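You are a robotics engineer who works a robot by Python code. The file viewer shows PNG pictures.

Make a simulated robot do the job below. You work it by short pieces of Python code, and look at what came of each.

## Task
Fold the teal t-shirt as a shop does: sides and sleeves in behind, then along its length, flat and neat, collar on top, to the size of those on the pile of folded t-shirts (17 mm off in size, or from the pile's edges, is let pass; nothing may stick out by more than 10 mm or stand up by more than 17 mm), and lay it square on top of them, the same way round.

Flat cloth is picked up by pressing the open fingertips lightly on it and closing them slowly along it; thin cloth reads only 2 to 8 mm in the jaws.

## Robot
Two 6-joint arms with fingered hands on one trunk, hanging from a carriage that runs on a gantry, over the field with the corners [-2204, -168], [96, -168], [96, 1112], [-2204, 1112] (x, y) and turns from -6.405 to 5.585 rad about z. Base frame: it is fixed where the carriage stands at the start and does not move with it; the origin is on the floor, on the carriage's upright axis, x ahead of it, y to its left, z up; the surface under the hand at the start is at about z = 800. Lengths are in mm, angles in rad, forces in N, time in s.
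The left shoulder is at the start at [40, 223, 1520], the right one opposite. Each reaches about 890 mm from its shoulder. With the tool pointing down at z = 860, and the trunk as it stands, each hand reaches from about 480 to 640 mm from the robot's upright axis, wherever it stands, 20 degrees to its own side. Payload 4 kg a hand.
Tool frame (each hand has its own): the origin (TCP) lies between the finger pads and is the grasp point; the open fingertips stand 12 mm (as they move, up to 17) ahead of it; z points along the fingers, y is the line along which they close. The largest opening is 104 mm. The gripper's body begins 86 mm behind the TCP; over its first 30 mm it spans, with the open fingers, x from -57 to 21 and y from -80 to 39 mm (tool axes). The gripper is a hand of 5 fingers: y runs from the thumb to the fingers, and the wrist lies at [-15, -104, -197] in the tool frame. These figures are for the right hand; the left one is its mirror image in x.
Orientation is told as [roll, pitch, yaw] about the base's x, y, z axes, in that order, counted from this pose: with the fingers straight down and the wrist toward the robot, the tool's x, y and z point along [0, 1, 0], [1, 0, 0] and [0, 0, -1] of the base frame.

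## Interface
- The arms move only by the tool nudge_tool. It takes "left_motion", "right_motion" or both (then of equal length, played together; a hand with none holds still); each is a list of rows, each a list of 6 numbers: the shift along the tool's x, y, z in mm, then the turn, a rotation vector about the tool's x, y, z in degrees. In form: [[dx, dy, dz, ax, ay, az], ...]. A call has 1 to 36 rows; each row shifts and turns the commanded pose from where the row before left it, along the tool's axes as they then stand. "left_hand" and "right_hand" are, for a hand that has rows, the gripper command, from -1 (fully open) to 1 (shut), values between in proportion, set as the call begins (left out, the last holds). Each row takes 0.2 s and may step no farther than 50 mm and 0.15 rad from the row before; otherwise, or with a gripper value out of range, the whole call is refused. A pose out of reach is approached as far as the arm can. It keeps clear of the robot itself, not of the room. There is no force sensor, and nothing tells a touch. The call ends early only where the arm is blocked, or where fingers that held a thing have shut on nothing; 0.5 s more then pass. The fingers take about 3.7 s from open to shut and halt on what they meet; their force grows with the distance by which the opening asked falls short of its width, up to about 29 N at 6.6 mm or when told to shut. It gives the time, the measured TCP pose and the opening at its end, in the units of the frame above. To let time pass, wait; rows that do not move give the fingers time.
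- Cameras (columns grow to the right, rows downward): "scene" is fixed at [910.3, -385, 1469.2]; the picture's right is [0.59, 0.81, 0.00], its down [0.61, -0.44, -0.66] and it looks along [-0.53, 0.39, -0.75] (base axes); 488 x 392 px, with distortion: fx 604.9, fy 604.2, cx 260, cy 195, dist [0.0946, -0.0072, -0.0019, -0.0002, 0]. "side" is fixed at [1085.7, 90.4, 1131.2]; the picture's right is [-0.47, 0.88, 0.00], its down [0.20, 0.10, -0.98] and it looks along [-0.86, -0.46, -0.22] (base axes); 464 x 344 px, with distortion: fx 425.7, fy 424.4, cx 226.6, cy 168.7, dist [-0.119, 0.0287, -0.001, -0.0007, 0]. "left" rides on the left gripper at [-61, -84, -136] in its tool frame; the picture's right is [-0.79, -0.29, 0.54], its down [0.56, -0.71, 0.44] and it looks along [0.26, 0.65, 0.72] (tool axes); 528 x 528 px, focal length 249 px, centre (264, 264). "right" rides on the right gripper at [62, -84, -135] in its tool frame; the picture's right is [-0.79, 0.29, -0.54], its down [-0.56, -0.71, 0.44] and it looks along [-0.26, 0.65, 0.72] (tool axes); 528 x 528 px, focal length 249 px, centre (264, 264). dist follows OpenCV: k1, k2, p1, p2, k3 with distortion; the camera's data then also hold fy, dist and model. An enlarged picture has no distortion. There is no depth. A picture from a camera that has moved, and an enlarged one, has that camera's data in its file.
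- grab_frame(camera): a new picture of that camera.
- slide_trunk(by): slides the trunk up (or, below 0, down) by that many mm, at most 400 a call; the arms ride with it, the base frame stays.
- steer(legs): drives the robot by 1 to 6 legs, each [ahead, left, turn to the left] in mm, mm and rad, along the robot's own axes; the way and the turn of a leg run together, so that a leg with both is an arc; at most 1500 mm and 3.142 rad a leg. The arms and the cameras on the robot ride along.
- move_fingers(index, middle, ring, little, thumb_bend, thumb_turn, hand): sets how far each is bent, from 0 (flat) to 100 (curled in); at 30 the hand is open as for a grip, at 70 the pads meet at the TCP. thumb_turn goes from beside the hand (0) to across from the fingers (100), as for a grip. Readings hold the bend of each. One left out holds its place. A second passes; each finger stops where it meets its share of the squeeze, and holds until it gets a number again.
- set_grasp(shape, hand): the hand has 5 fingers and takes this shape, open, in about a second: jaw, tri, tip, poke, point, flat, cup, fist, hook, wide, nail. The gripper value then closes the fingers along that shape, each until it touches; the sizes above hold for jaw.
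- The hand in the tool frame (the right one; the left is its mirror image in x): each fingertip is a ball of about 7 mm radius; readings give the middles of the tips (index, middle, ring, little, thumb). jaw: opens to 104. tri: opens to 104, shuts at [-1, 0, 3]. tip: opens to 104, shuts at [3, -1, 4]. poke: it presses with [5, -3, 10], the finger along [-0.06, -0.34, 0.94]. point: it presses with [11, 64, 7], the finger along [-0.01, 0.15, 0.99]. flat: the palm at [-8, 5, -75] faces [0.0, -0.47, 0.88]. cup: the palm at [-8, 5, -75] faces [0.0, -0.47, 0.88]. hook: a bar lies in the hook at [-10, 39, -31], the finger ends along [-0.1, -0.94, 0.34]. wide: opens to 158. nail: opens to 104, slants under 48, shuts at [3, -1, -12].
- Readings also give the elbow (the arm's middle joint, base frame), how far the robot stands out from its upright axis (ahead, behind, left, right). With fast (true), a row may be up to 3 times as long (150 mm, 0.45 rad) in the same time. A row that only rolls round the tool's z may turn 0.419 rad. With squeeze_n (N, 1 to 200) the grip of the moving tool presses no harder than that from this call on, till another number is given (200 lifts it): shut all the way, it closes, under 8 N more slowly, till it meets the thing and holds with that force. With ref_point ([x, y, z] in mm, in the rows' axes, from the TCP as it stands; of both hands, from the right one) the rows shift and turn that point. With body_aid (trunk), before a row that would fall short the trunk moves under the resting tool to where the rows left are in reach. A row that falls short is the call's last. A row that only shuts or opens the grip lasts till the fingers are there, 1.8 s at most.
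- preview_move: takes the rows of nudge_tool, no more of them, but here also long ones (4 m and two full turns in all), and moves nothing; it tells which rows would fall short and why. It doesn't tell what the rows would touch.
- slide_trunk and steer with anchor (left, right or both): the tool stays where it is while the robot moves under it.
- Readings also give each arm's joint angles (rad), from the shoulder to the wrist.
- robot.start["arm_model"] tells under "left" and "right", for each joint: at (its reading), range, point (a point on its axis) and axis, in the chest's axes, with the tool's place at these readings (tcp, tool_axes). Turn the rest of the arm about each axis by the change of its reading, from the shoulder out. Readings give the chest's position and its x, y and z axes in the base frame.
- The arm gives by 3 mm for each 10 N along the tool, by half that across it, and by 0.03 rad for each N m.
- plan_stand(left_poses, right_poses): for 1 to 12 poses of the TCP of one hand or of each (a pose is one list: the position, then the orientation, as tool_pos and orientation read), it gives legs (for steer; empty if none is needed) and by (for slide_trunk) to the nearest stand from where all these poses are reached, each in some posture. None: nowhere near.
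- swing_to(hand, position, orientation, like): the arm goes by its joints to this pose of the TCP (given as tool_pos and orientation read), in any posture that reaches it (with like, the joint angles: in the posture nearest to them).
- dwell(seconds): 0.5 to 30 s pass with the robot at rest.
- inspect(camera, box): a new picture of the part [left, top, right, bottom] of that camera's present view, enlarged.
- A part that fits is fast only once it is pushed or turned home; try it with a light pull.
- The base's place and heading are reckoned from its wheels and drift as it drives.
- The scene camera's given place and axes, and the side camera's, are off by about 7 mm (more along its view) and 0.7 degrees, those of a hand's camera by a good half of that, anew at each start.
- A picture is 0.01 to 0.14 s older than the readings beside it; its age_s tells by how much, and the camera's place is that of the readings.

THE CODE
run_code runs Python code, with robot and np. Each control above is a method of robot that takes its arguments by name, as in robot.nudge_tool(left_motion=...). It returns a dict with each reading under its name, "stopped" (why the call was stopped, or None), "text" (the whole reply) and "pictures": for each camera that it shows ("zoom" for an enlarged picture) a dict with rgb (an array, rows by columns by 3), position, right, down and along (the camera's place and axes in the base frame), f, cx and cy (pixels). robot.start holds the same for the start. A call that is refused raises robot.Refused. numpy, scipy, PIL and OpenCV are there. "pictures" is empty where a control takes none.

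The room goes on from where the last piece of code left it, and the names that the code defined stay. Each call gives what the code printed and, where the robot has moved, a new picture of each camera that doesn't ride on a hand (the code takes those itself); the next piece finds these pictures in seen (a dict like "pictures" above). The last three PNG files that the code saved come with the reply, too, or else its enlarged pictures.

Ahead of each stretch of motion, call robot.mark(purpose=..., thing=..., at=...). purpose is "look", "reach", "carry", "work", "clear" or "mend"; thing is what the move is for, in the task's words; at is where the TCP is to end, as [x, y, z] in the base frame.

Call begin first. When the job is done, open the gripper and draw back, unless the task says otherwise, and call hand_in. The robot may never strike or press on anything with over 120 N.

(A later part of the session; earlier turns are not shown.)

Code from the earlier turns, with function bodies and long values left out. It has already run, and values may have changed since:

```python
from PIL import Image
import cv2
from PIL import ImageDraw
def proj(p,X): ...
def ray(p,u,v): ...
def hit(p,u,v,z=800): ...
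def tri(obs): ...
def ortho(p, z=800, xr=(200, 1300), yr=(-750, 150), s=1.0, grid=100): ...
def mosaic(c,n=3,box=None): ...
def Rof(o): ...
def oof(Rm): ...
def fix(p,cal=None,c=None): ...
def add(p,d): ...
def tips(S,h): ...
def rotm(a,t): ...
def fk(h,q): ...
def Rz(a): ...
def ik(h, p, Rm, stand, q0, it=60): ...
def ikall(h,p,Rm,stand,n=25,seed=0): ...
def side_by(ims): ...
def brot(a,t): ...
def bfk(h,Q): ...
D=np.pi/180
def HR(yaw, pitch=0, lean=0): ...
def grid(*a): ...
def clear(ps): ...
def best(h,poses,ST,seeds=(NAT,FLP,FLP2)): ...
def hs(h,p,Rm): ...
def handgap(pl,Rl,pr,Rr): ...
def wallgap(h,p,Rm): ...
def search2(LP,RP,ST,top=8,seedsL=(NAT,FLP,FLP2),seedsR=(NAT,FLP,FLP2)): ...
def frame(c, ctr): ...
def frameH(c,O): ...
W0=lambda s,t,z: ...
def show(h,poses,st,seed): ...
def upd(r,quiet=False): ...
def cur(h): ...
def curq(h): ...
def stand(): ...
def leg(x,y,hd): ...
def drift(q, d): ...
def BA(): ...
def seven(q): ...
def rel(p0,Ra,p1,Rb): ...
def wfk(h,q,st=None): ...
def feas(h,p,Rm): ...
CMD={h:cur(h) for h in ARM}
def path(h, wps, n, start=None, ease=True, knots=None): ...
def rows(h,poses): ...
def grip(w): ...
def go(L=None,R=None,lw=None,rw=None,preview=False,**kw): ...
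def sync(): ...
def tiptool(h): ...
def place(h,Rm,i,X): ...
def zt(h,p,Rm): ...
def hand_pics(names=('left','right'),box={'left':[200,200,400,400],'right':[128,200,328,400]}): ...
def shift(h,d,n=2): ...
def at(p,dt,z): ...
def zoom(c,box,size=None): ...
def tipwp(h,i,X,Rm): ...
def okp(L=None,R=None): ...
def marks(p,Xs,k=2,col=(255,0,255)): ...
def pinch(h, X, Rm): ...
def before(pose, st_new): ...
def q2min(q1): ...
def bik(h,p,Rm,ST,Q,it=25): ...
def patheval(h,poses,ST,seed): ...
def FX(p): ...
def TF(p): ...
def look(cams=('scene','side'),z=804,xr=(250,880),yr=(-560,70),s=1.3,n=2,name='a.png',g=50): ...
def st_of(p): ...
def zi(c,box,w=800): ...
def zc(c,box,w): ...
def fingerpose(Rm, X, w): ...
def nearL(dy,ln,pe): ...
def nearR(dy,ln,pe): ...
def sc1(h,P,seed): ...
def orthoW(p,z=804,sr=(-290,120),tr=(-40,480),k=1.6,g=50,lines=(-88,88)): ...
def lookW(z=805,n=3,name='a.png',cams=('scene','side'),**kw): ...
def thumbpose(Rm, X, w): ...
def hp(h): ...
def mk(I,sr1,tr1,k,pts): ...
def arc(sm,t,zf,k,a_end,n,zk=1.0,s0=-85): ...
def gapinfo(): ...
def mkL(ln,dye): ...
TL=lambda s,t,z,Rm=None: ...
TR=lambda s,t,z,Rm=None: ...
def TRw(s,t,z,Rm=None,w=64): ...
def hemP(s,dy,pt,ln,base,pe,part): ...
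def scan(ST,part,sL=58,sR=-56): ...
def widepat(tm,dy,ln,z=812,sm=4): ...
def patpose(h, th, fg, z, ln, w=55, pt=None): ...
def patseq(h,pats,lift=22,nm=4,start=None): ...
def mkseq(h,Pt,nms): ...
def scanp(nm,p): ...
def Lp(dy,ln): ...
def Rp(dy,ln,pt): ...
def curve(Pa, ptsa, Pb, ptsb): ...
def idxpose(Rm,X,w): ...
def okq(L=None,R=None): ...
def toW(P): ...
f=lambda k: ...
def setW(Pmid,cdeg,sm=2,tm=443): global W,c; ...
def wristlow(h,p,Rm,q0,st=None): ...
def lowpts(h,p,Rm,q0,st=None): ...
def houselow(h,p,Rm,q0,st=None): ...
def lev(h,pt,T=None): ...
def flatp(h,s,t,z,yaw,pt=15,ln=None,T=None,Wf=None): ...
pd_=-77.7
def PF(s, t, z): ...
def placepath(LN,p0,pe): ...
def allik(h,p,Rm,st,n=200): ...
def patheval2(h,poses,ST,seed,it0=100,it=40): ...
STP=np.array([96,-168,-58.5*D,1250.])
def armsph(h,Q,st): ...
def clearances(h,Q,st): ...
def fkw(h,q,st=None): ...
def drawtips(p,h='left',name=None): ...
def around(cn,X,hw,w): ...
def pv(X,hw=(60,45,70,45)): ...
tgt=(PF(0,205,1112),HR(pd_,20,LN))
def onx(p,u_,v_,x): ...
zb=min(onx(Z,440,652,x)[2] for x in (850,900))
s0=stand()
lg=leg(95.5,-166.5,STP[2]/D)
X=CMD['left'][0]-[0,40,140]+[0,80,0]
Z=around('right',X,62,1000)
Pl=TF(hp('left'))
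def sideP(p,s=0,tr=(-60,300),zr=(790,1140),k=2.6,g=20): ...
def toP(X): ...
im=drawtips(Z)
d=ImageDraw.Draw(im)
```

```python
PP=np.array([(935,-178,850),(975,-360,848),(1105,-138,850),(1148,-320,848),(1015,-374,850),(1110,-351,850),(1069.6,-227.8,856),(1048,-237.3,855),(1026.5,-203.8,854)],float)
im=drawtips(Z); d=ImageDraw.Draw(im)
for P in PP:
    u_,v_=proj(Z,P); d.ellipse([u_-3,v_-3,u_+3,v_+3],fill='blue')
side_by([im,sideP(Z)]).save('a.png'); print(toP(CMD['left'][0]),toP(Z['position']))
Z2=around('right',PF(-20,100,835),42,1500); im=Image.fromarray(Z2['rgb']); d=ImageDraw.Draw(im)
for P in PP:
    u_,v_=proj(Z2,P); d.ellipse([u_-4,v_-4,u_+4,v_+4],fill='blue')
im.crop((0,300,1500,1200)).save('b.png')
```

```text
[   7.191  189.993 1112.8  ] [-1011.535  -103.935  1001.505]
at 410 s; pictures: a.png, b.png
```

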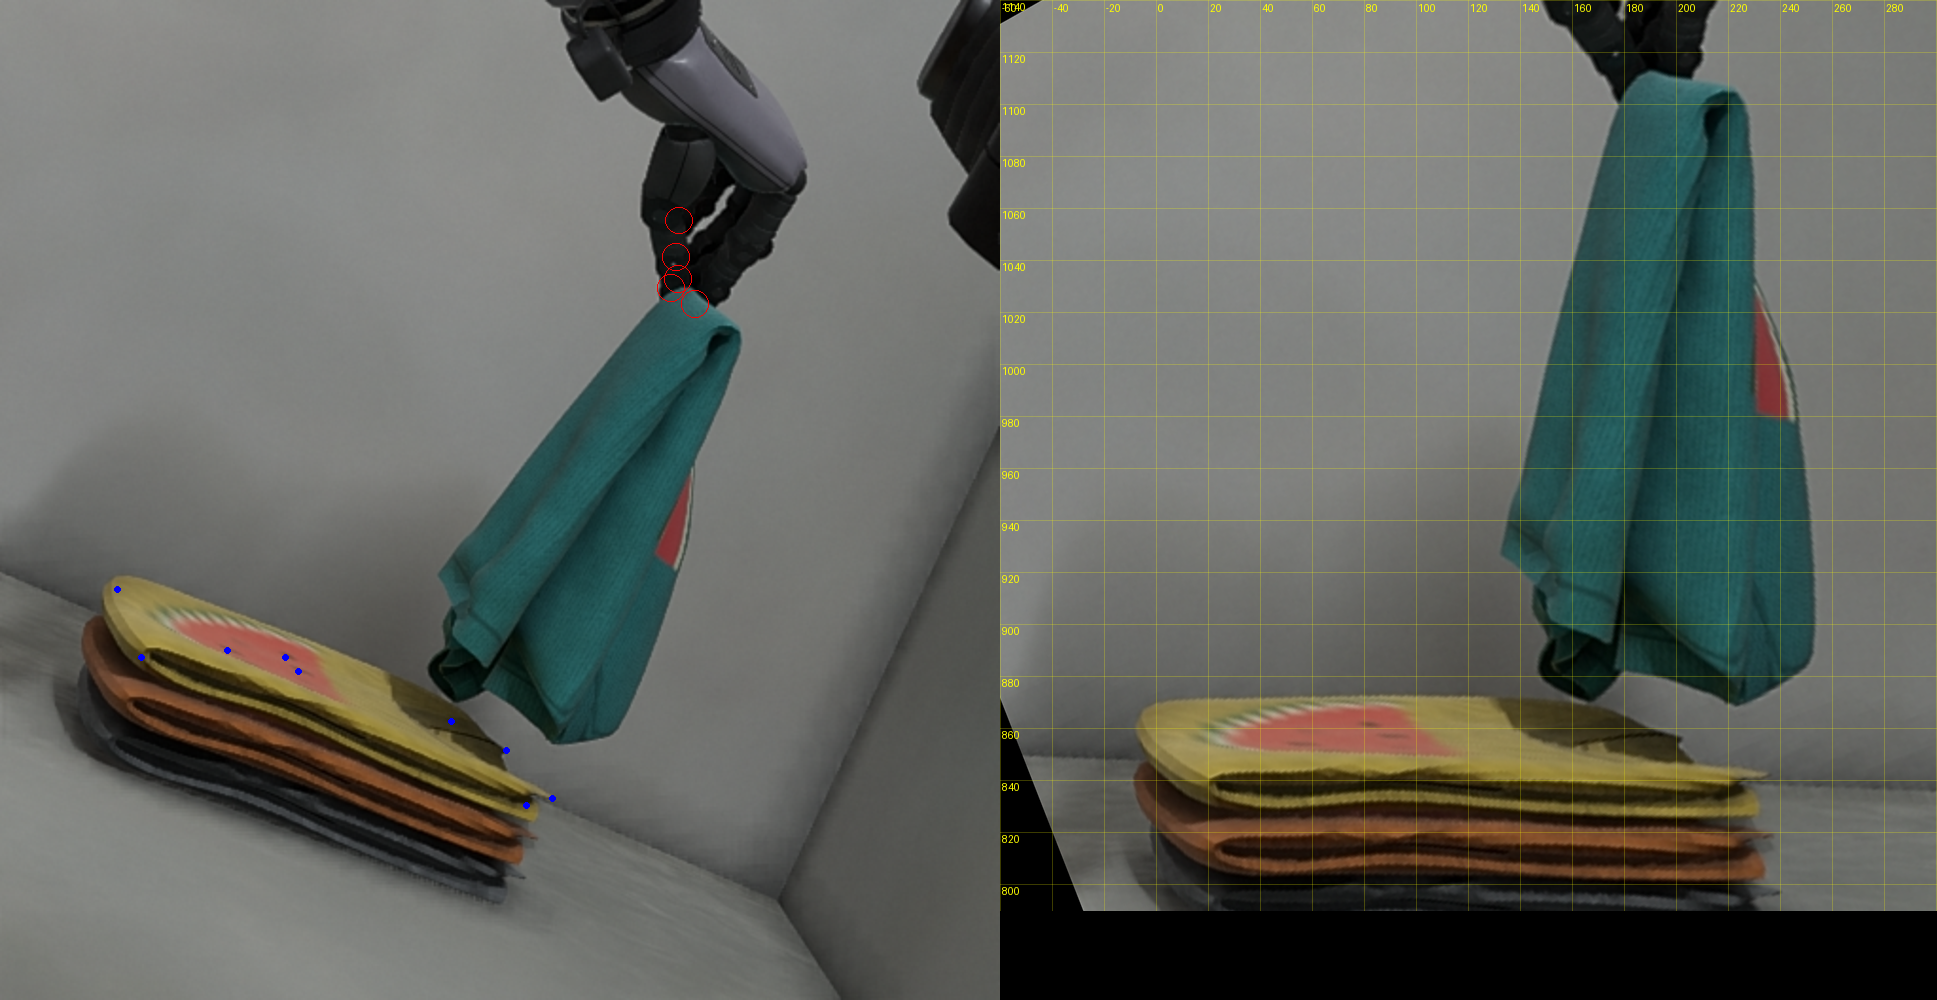

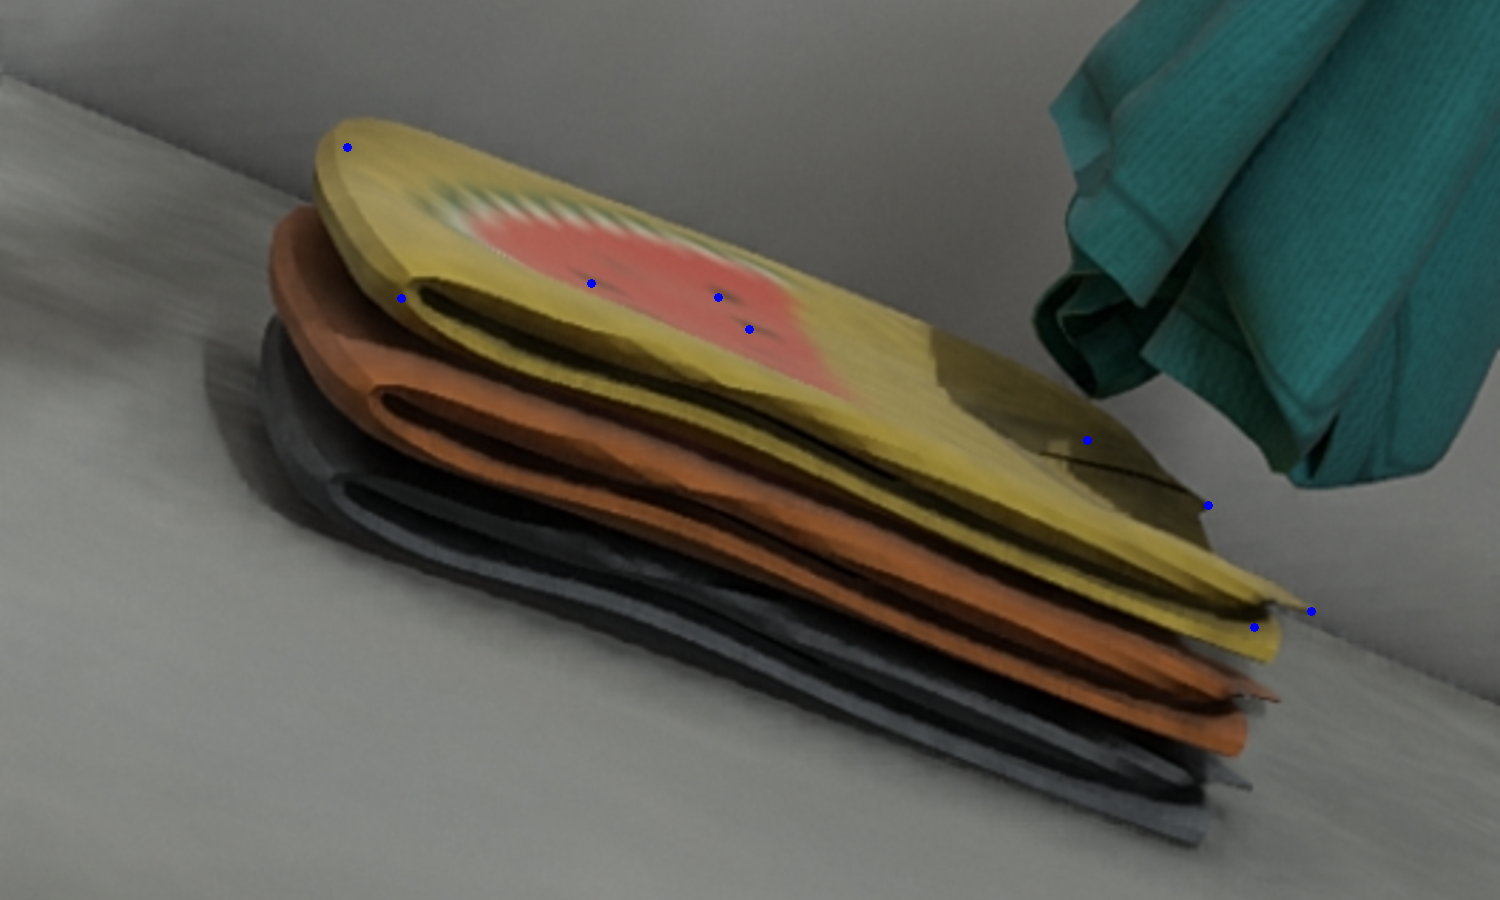

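```python
for t,z,pt,ln in ((250,1085,28,33),(262,1085,35,33),(262,1070,40,33),(275,1080,40,35),(275,1100,35,36),(285,1070,45,36)):
    print(t,z,pt,ln,end=' '); show('left',[(PF(0,t,z),HR(pd_,pt,ln))],stand(),curq('left'))
wp=[(PF(0,240,1108),HR(pd_,30,33)),(PF(0,262,1078),HR(pd_,38,33))]
L1=path('left',wp,10)
wp2=[(PF(0,215,1062),HR(pd_,36,33)),(PF(0,150,1022),HR(pd_,34,33)),(PF(0,80,965),HR(pd_,32,33)),(PF(0,30,910),HR(pd_,31,33)),(PF(0,8,876),HR(pd_,30,33))]
L2=path('left',wp2,24,start=L1[-1])
e=patheval2('left',L1+L2,[stand()],curq('left')); print(e['score'],e['Q'][::4,0].round(2)); print(okq(L1+L2))
```

```text
250 1085 28 33   l [1073. -394. 1085.] q [ 1.17  0.71  0.58  0.97 -0.74 -1.25] err 0.1 marg 0.54 sv 22 cl 225
262 1085 35 33   l [1076. -406. 1085.] q [ 1.16  0.72  0.55  1.16 -0.66 -1.35] err 0.0 marg 0.51 sv 18 cl 223
262 1070 40 33   l [1076. -406. 1070.] q [ 1.12  0.74  0.53  1.38 -0.6  -1.49] err 0.2 marg 0.49 sv 14 cl 228
275 1080 40 35   l [1079. -419. 1080.] q [ 1.15  0.71  0.51  1.33 -0.57 -1.5 ] err 0.2 marg 0.47 sv 12 cl 213
275 1100 35 36   l [1079. -419. 1100.] q [ 1.17  0.69  0.58  1.06 -0.61 -1.3 ] err 0.0 marg 0.54 sv 21 cl 206
285 1070 45 36   l [1081. -428. 1070.] q [ 1.23  0.71  0.31  1.65 -0.54 -1.86] err 6.0 marg 0.28 sv 6 cl 204
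[0.563] [[ 1.07  0.8   0.81  0.86 -0.93 -1.06]
 [ 1.1   0.75  0.74  0.96 -0.79 -1.13]
 [ 1.11  0.73  0.61  1.2  -0.64 -1.33]
 [ 0.95  0.79  0.77  1.26 -0.63 -1.25]
 [ 0.72  0.9   0.95  1.35 -0.6  -1.15]
 [ 0.48  1.02  1.05  1.58 -0.51 -1.2 ]
 [ 0.28  1.12  1.04  1.95 -0.45 -1.44]
 [ 0.2   1.15  0.91  2.31 -0.5  -1.78]
 [ 0.22  1.11  0.75  2.41 -0.6  -1.97]]
(True, 'every row is in reach\nleft fingertips at the last pose, as now bent (base frame): [[1021.0, -166.0, 872.0], [1')
at 410 s; pictures: scene, side
```

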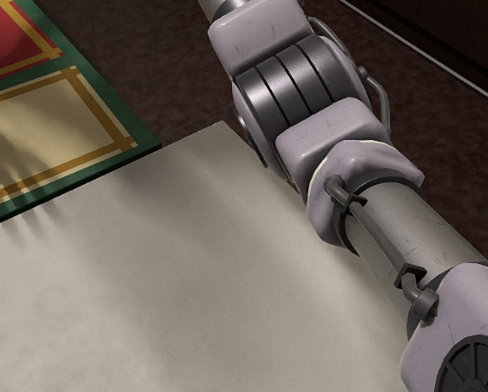

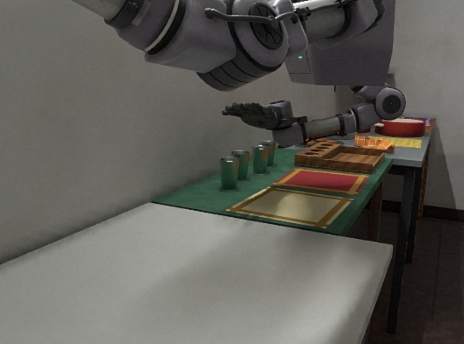

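```python
def topP(p,z=850,sr=(-130,130),tr=(-40,270),k=2.8,g=20,box=True):
    # up = far side (+s), right = collar (+t)
    ss=np.arange(sr[1],sr[0],-1/k); ts=np.arange(tr[0],tr[1],1/k); T,S_=np.meshgrid(ts,ss); O=PF(0,0,z); es=PF(1,0,z)-O; e_=PF(0,1,z)-O
    uv=proj(p,O+S_[...,None]*es+T[...,None]*e_).astype(np.float32)
    I=Image.fromarray(cv2.remap(np.ascontiguousarray(p['rgb']),uv[...,0]-0.5,uv[...,1]-0.5,cv2.INTER_CUBIC)); d=ImageDraw.Draw(I,'RGBA')
    for s in range(int(np.ceil(sr[0]/g)*g),sr[1]+1,g):
        r_=(sr[1]-s)*k; d.line([(0,r_),(I.width,r_)],fill=(255,255,255,50)); d.text((2,r_+1),str(s),fill=(255,0,0,255))
    for t in range(int(np.ceil(tr[0]/g)*g),tr[1]+1,g):
        q=(t-tr[0])*k; d.line([(q,0),(q,I.height)],fill=(255,255,255,50)); d.text((q+2,2),str(t),fill=(255,0,0,255))
    if box:
        pts=[(-88,0),(88,0),(88,192),(50,216),(0,205),(-50,216),(-88,192),(-88,0)]
        d.line([((t-tr[0])*k,(sr[1]-s)*k) for s,t in pts],fill=(255,0,0,160))
    return I
print(toP(PP).round(0).tolist())
Zl=zc('left',[440,420,528,528],700)
side_by([topP(Zl,852),Image.fromarray(Zl['rgb'])]).save('a.png'); print(toP(Zl['position']))
```

```text
[[-89.0, 9.0, 850.0], [-89.0, 196.0, 848.0], [86.0, 6.0, 850.0], [89.0, 193.0, 848.0], [-53.0, 218.0, 850.0], [45.0, 216.0, 850.0], [32.0, 87.0, 856.0], [9.0, 91.0, 855.0], [-5.0, 54.0, 854.0]]
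[-120.604   83.154 1164.122]
at 410 s; pictures: a.png
```

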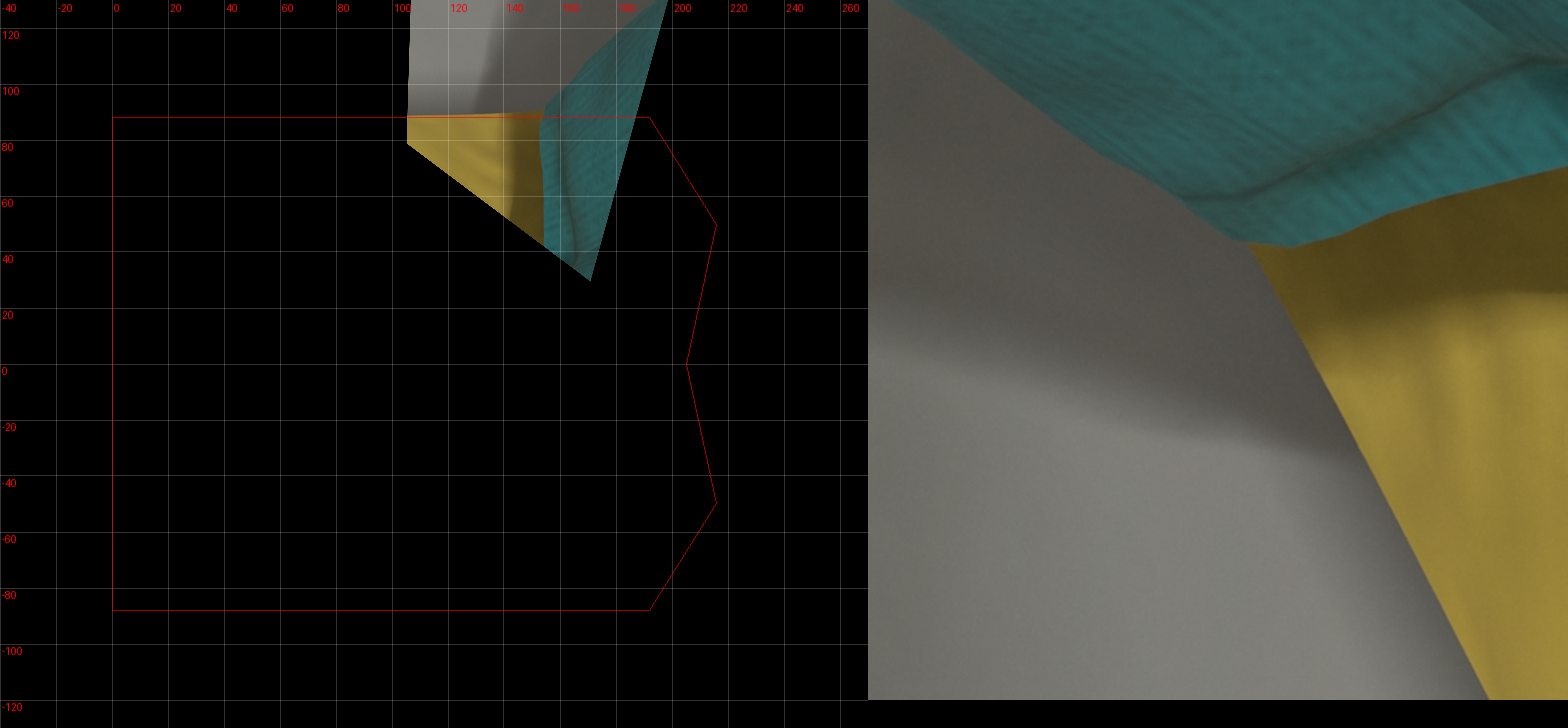

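```python
wp=[(PF(2,236,1106),HR(pd_,30,33)),(PF(-1,256,1080),HR(pd_,36,33)),(PF(-2,244,1056),HR(pd_,36,33)),(PF(-2,195,1034),HR(pd_,35,33))]
L=path('left',wp,17)
def pileviews(X=None):
    Z=around('right',PF(0,120,940) if X is None else X,58,1000); Pl=TF(mosaic('left',2))
    side_by([Image.fromarray(Pl['rgb']).resize((900,900),Image.BICUBIC),sideP(Z,zr=(790,1120))]).save('a.png')
    return Z,Pl
if okp(L):
    robot.mark(purpose='carry',thing='folded teal t-shirt, laid on the pile from its collar end',at=list(map(float,L[-1][0])))
    go(L); gapinfo(); Z,Pl=pileviews()
```

```text
t 414.1 stopped None base [97.6, -167.0, -1.011] chest [96.1, -163.7, 1250.0] hd -57.71
  left [1059.0, -341.1, 1033.7] [ 33. -35. -78.] w 0.0 q [ 0.74  0.87  0.91  1.36 -0.6  -1.2 ]
  right [166.0, -317.5, 964.7] [ 15.8 -47.7 -11.9] w 96.0 q [-1.02 -0.04  2.38 -1.56  1.05  1.56]
   left meas-cmd [-0.6 -0.2 -0.3] [-0.  -0.  -0.3] tips [[1059.1, -349.5, 1030.2], [1067.4, -335.2, 1035.5], [1079.0, -328.0, 1045.7], [1060.9, -335.6, 1029.5]]
left thumb-index 14.0 thumb-middle 8.9 0.0
right thumb-index 50.6 thumb-middle 74.8 96.0
at 415 s; pictures: scene, side, a.png
```

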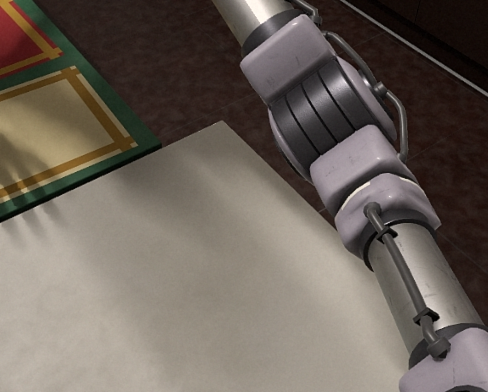

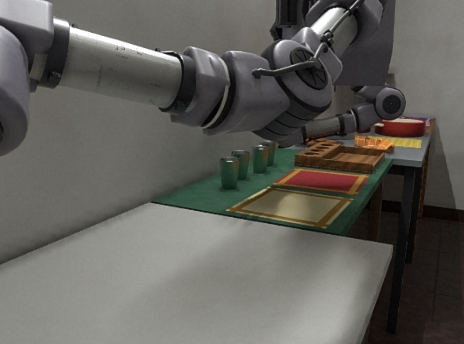

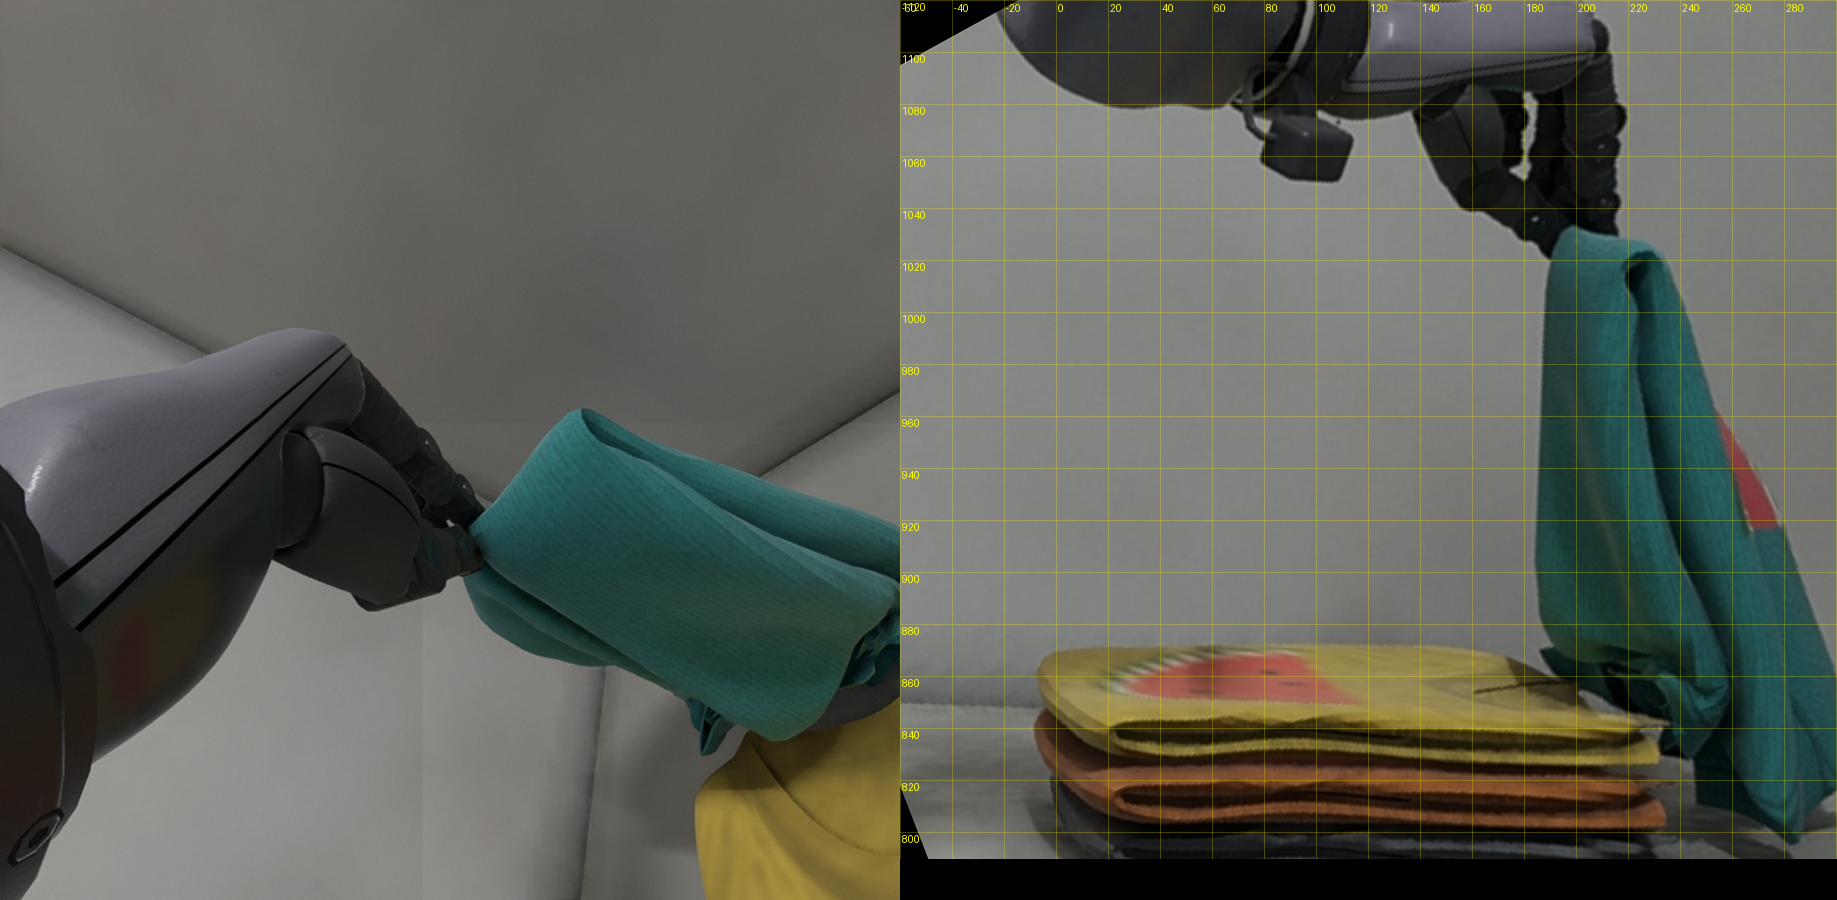

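```python
Z2=around('right',PF(0,225,860),24,1000); Zl=zc('left',[380,320,528,468],1000)
side_by([sideP(Z2,tr=(150,310),zr=(790,940),k=6),Image.fromarray(Zl['rgb'])]).save('a.png')
print(tiptool('left').round(1).tolist())
```

```text
[[-5.5, 4.7, 5.5], [10.0, -2.2, 2.0], [26.8, -0.2, -0.3], [42.3, 1.5, -12.7], [2.2, -6.5, 2.1]]
at 415 s; pictures: a.png
```

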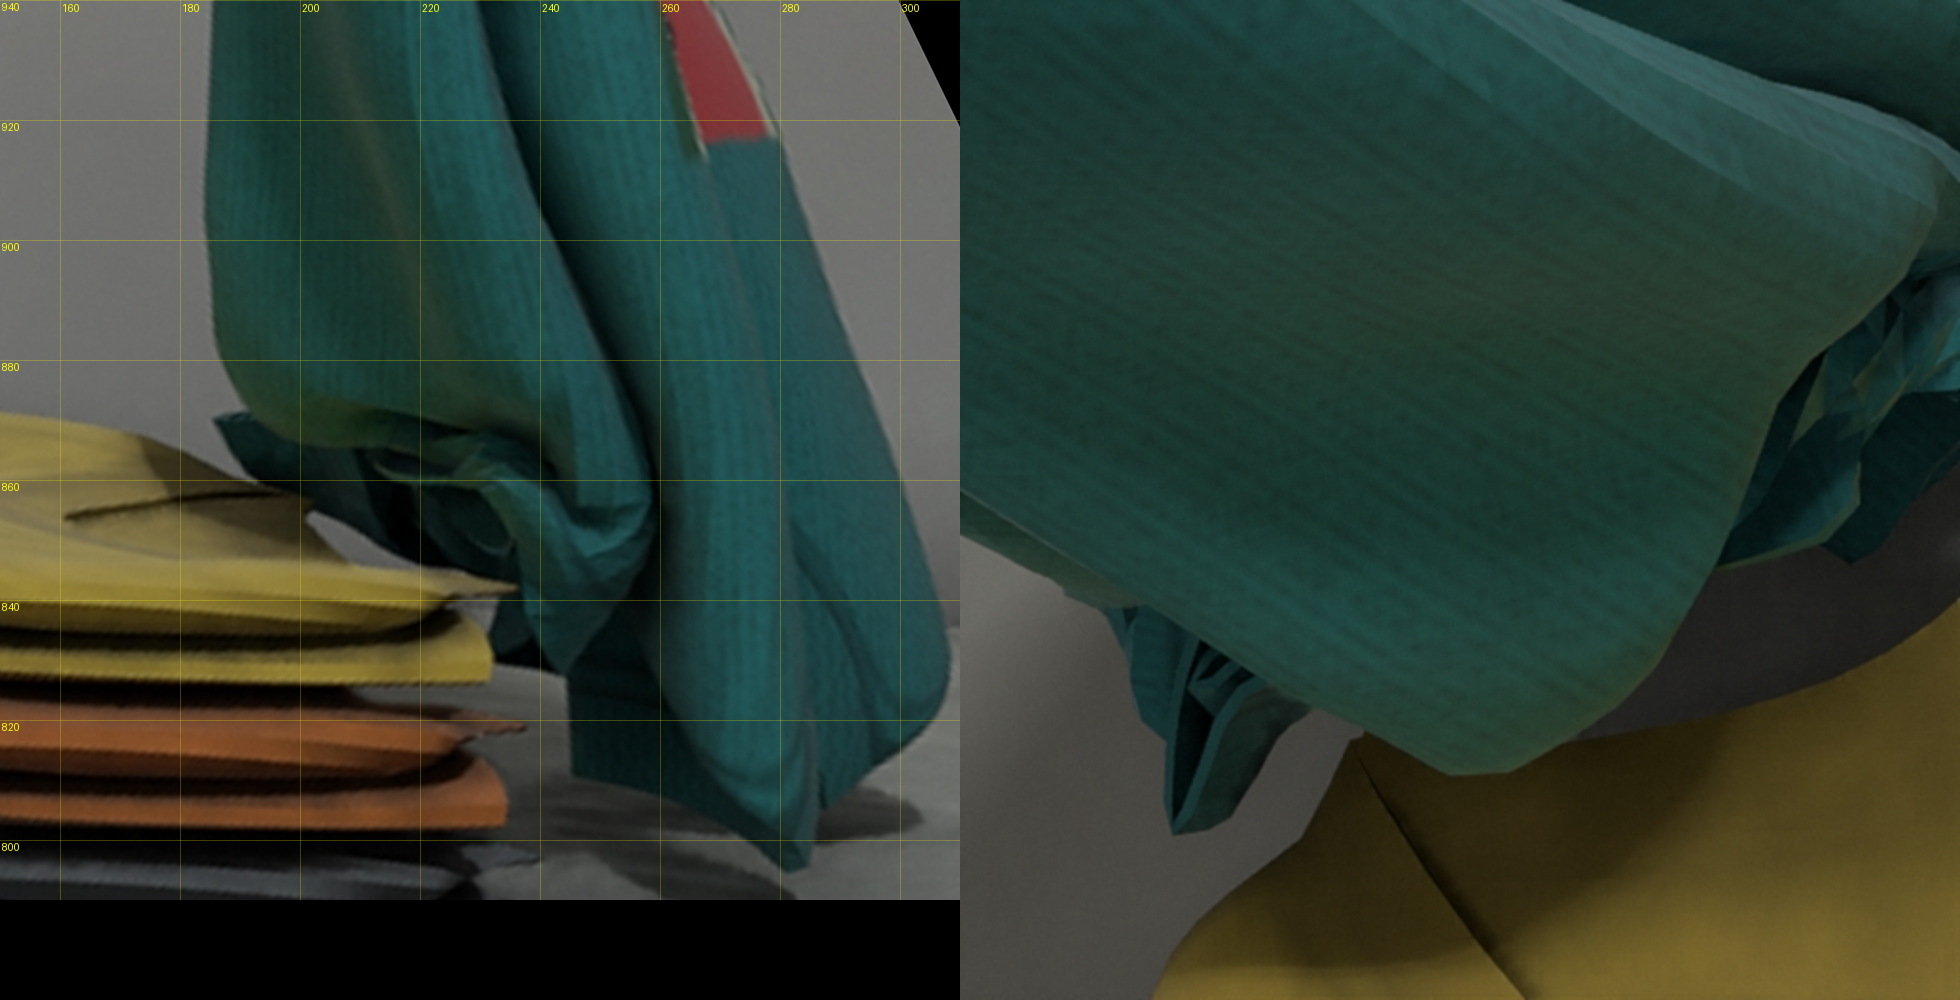

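```python
for t,z,pt,ln in ((285,1100,34,40),(285,1050,36,40),(285,1050,40,42),(295,1100,36,42),(295,1050,38,43),(300,1050,38,45),(290,1050,33,43)):
    print(t,z,pt,ln,end=' '); show('left',[(PF(-2,t,z),HR(pd_,pt,ln))],stand(),curq('left'))
for hd in (-61,-64,-67):
    st=np.array([96,-164,hd*D,1250.]); print(hd)
    show('left',[(PF(-2,295,1100),HR(pd_,36,36)),(PF(-2,295,1050),HR(pd_,38,36)),(PF(-2,200,1030),HR(pd_,36,36)),(PF(-2,100,960),HR(pd_,30,35)),(PF(-2,50,915),HR(pd_,28,34)),(PF(-2,8,876),HR(pd_,26,33)),(PF(-2,-25,880),HR(pd_,22,33))],st,curq('left'))
```

```text
285 1100 34 40   l [1079. -429. 1100.] q [ 1.13  0.65  0.63  0.94 -0.54 -1.23] err 0.0 marg 0.59 sv 27 cl 190
285 1050 36 40   l [1079. -429. 1050.] q [ 1.14  0.66  0.47  1.24 -0.46 -1.54] err 0.1 marg 0.43 sv 10 cl 192
285 1050 40 42   l [1079. -429. 1050.] q [ 1.05  0.67  0.58  1.34 -0.39 -1.55] err 0.1 marg 0.54 sv 15 cl 193
295 1100 36 42   l [1081. -439. 1100.] q [ 1.14  0.63  0.6   0.97 -0.47 -1.27] err 0.0 marg 0.57 sv 24 cl 179
295 1050 38 43   l [1081. -439. 1050.] q [ 1.16  0.64  0.42  1.36 -0.39 -1.69] err 0.2 marg 0.38 sv 4 cl 180
300 1050 38 45   l [1082. -444. 1050.] q [ 1.19  0.63  0.37  1.42 -0.35 -1.79] err 0.2 marg 0.34 sv 1 cl 172
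290 1050 33 43   l [1080. -434. 1050.] q [ 1.13  0.62  0.5   1.07 -0.42 -1.44] err 0.2 marg 0.46 sv 14 cl 180
-61
  l [1081. -439. 1100.] q [ 1.14  0.74  0.58  1.1  -0.58 -1.29] err 0.0 marg 0.55 sv 21 cl 187
  l [1081. -439. 1050.] q [ 1.14  0.74  0.43  1.39 -0.52 -1.6 ] err 2.6 marg 0.39 sv 5 cl 189
  l [1061. -346. 1030.] q [ 0.57  0.96  1.01  1.39 -0.45 -1.11] err 0.0 marg 0.98 sv 30 cl 226
  l [1039. -248.  960.] q [ 0.15  1.18  1.09  1.97 -0.33 -1.39] err 0.0 marg 0.89 sv 22 cl 171
  l [1029. -199.  915.] q [ 0.04  1.22  0.94  2.44 -0.41 -1.81] err 0.0 marg 0.43 sv 32 cl 131
  l [1020. -158.  876.] q [ 0.03  1.2   0.79  2.57 -0.54 -2.  ] err 0.0 marg 0.29 sv 35 cl 98
  l [1013. -126.  880.] q [-0.15  1.29  0.84  2.72 -0.51 -2.03] err 0.2 marg 0.14 sv 31 cl 110
-64
  l [1081. -439. 1100.] q [ 1.01  0.83  0.72  1.1  -0.58 -1.16] err 0.0 marg 0.68 sv 30 cl 187
  l [1081. -439. 1050.] q [ 0.99  0.82  0.6   1.36 -0.5  -1.43] err 0.1 marg 0.56 sv 18 cl 190
  l [1061. -346. 1030.] q [ 0.42  1.07  1.06  1.49 -0.36 -1.05] err 0.0 marg 1.03 sv 25 cl 226
  l [1039. -248.  960.] q [-0.03  1.32  1.03  2.5  -0.29 -1.73] err 0.1 marg 0.36 sv 21 cl 171
  l [1029. -199.  915.] q [-0.12  1.31  0.87  2.84 -0.43 -2.06] err 0.0 marg 0.02 sv 28 cl 131
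  l [1020. -158.  876.] q [-0.12  1.26  0.74  2.86 -0.56 -2.15] err 0.0 marg 0.00 sv 30 cl 98
  l [1013. -126.  880.] q [-0.32  1.36  0.76  2.86 -0.56 -2.21] err 47.7 marg 0.00 sv 26 cl 110
-67
  l [1081. -439. 1100.] q [ 0.88  0.92  0.81  1.14 -0.56 -1.07] err 0.0 marg 0.78 sv 33 cl 187
  l [1081. -439. 1050.] q [ 0.84  0.91  0.72  1.38 -0.47 -1.3 ] err 0.0 marg 0.69 sv 23 cl 190
  l [1061. -346. 1030.] q [ 0.23  1.2   1.1   1.67 -0.25 -1.05] err 0.0 marg 1.06 sv 16 cl 226
  l [1039. -248.  960.] q [-0.22  1.43  0.9   2.86 -0.37 -2.13] err 54.4 marg 0.00 sv 20 cl 172
  l [1029. -199.  915.] q [-0.31  1.39  0.77  2.86 -0.51 -2.26] err 86.1 marg 0.00 sv 23 cl 134
  l [1020. -158.  876.] q [-0.27  1.31  0.66  2.86 -0.62 -2.27] err 66.3 marg 0.00 sv 25 cl 97
  l [1013. -126.  880.] q [-0.51  1.42  0.65  2.86 -0.66 -2.32] err 124.2 marg 0.00 sv 19 cl 122
at 415 s; pictures: none, as the robot has not moved
```

```python
wp=[(PF(-2,200,1070),HR(pd_,34,35)),(PF(-2,222,1104),HR(pd_,34,37)),(PF(-3,262,1110),HR(pd_,35,39)),(PF(-4,286,1098),HR(pd_,36,41))]
L=path('left',wp,16)
if okp(L):
    robot.mark(purpose='mend',thing='hem of the folded teal t-shirt, caught on the pile\'s end',at=list(map(float,L[-1][0])))
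    go(L); gapinfo()
    Z=around('right',PF(0,200,960),58,1000); Pl=TF(hp('left'))
    side_by([Image.fromarray(Pl['rgb']).resize((900,900),Image.BICUBIC),sideP(Z,tr=(60,400),zr=(790,1130))]).save('a.png')
```

```text
t 418.5 stopped None base [97.7, -167.0, -1.011] chest [96.5, -164.0, 1250.0] hd -57.70
  left [1076.9, -430.3, 1098.3] [ 41.  -35.9 -77.8] w 0.0 q [ 1.07  0.65  0.7   0.95 -0.5  -1.19]
  right [166.5, -318.0, 964.8] [ 15.8 -47.8 -11.8] w 96.0 q [-1.02 -0.04  2.38 -1.56  1.05  1.56]
   left meas-cmd [-0.1 -0.   0.3] [ 0.1 -0.  -0.1] tips [[1078.1, -438.6, 1094.8], [1084.6, -423.8, 1101.1], [1094.2, -415.7, 1112.6], [1078.8, -424.6, 1094.4]]
left thumb-index 14.0 thumb-middle 8.9 0.0
right thumb-index 50.6 thumb-middle 74.8 96.0
at 419 s; pictures: scene, side, a.png
```

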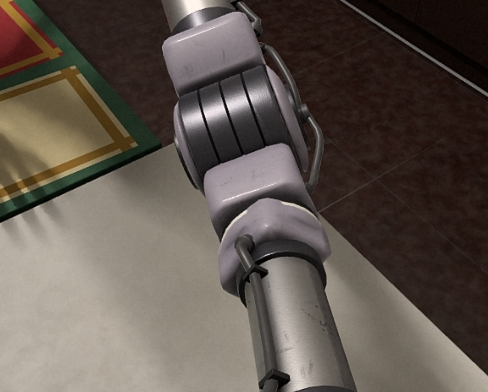

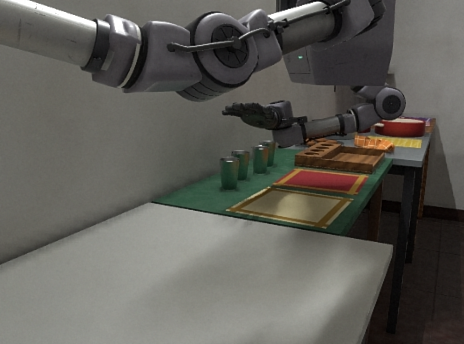

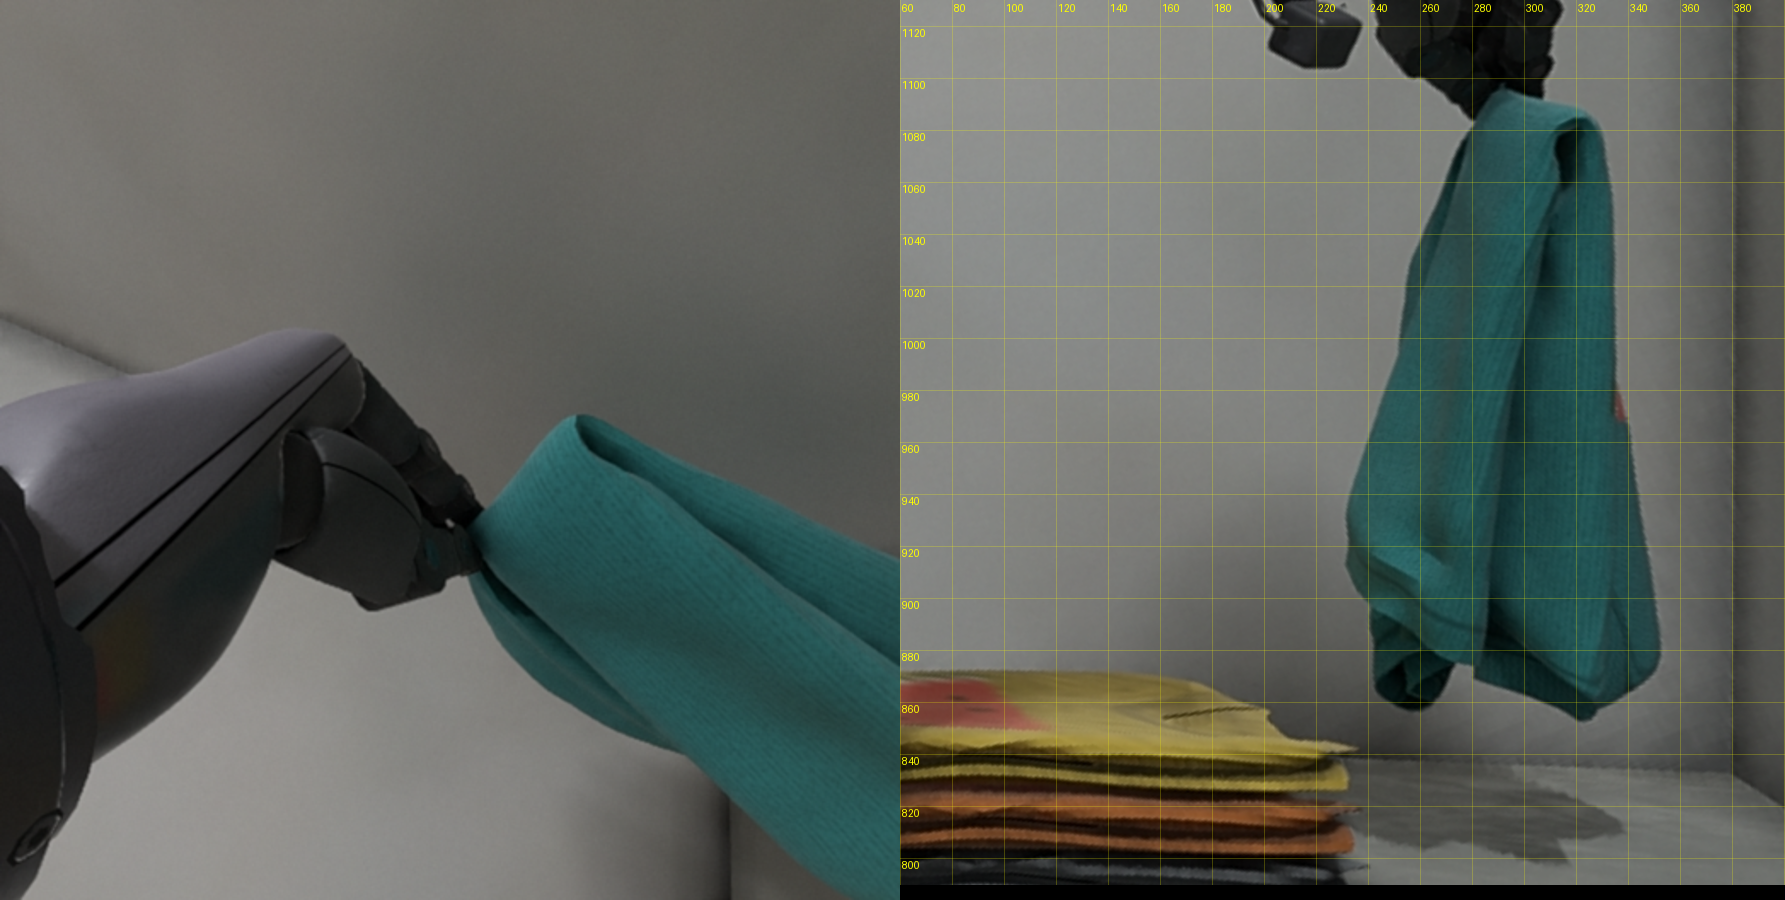

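```python
wp=[(PF(-4,286,1070),HR(pd_,38,41.5)),(PF(-4,280,1051),HR(pd_,39,41.5)),(PF(-3,240,1040),HR(pd_,38,39)),(PF(-2,190,1022),HR(pd_,36,36)),(PF(-2,150,1000),HR(pd_,34,35))]
L=path('left',wp,22)
e=patheval2('left',L,[stand()],curq('left')); print(e['score'],e['dq'])
if okp(L):
    robot.mark(purpose='carry',thing='folded teal t-shirt, laid on the pile from its collar end',at=list(map(float,L[-1][0])))
    go(L); gapinfo()
    Z=around('right',PF(0,160,920),50,1000); Pl=TF(hp('left'))
    side_by([Image.fromarray(Pl['rgb']).resize((900,900),Image.BICUBIC),sideP(Z,tr=(0,340),zr=(790,1080),k=3)]).save('a.png')
```

```text
[0.71] [0.058]
t 425.1 stopped None base [97.7, -167.0, -1.011] chest [96.6, -164.1, 1250.0] hd -57.70
  left [1050.3, -296.6, 1000.8] [ 34.9 -34.1 -77.7] w 0.0 q [ 0.5   0.96  1.04  1.51 -0.48 -1.2 ]
  right [166.7, -318.2, 964.8] [ 15.8 -47.8 -11.8] w 96.0 q [-1.02 -0.04  2.38 -1.56  1.05  1.56]
   left meas-cmd [0.3 0.4 0.8] [-0.1  0.1 -0.1] tips [[1050.7, -304.9, 997.1], [1058.6, -290.6, 1002.9], [1069.7, -283.3, 1013.6], [1052.1, -291.0, 996.8]]
left thumb-index 14.0 thumb-middle 8.9 0.0
right thumb-index 50.6 thumb-middle 74.8 96.0
at 425 s; pictures: scene, side, a.png
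```

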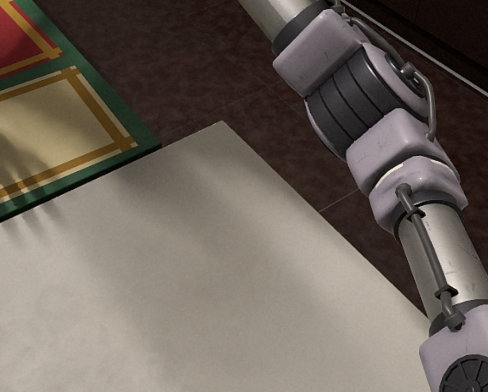

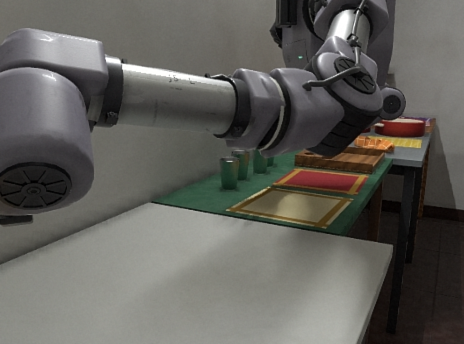

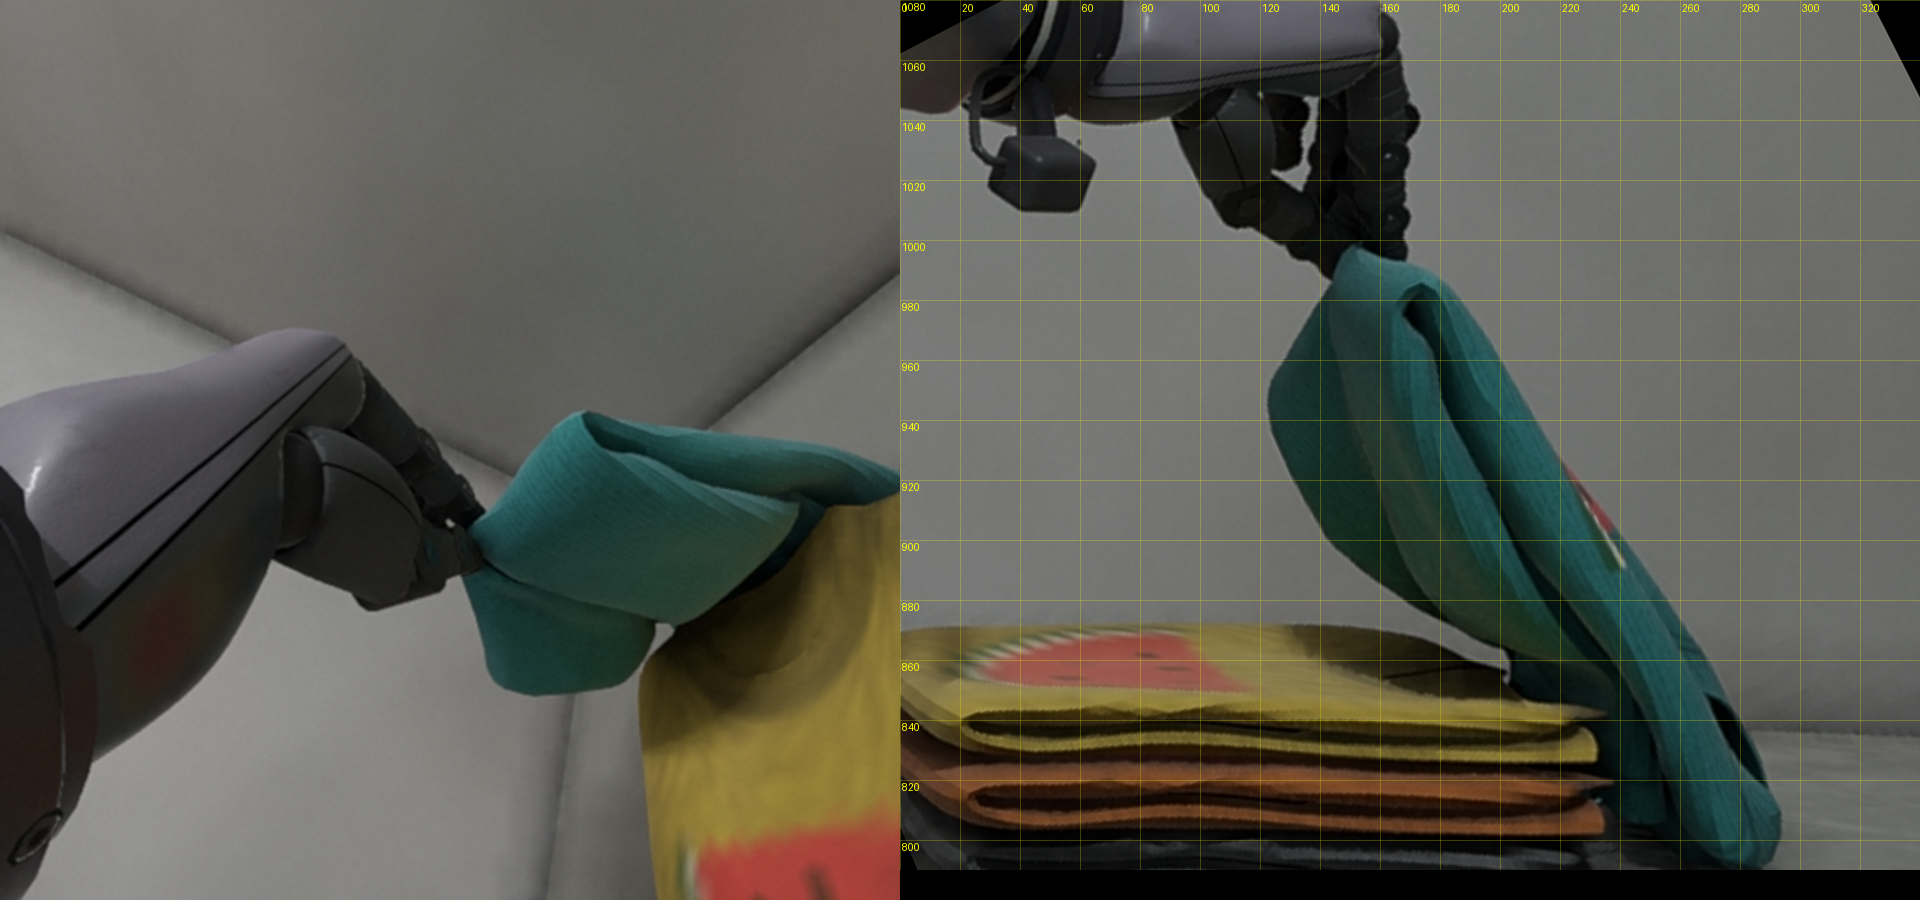

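```python
wp=[(PF(-2,100,980),HR(pd_,33,37)),(PF(-2,62,952),HR(pd_,32,38)),(PF(-2,38,922),HR(pd_,32,38))]
L=path('left',wp,14)
e=patheval2('left',L,[stand()],curq('left')); print(e['score'],e['dq'],e['Q'][-1].round(2))
if okp(L):
    robot.mark(purpose='carry',thing='folded teal t-shirt, laid on the pile',at=list(map(float,L[-1][0])))
    go(L); gapinfo()
    Z=around('right',PF(0,125,880),46,1000); Pl=TF(mosaic('left',2))
    side_by([Image.fromarray(Pl['rgb']).resize((900,900),Image.BICUBIC),sideP(Z,tr=(-40,290),zr=(790,1020),k=3.2)]).save('a.png')
```

```text
[0.629] [0.126] [[ 0.09  1.17  0.98  2.51 -0.37 -1.95]]
t 428.5 stopped None base [97.6, -167.0, -1.011] chest [96.4, -164.0, 1250.0] hd -57.70
  left [1026.6, -187.5, 922.6] [ 37.9 -31.9 -77.5] w 0.0 q [ 0.1   1.17  0.99  2.49 -0.36 -1.93]
  right [166.3, -318.0, 964.8] [ 15.8 -47.8 -11.8] w 96.0 q [-1.02 -0.04  2.38 -1.56  1.05  1.56]
   left meas-cmd [0.5 0.1 0.6] [0.1 0.1 0.1] tips [[1027.4, -195.6, 918.5], [1034.6, -181.3, 925.3], [1045.1, -174.2, 936.7], [1028.4, -181.6, 918.9]]
left thumb-index 14.0 thumb-middle 8.9 0.0
right thumb-index 50.6 thumb-middle 74.8 96.0
at 429 s; pictures: scene, side, a.png
```

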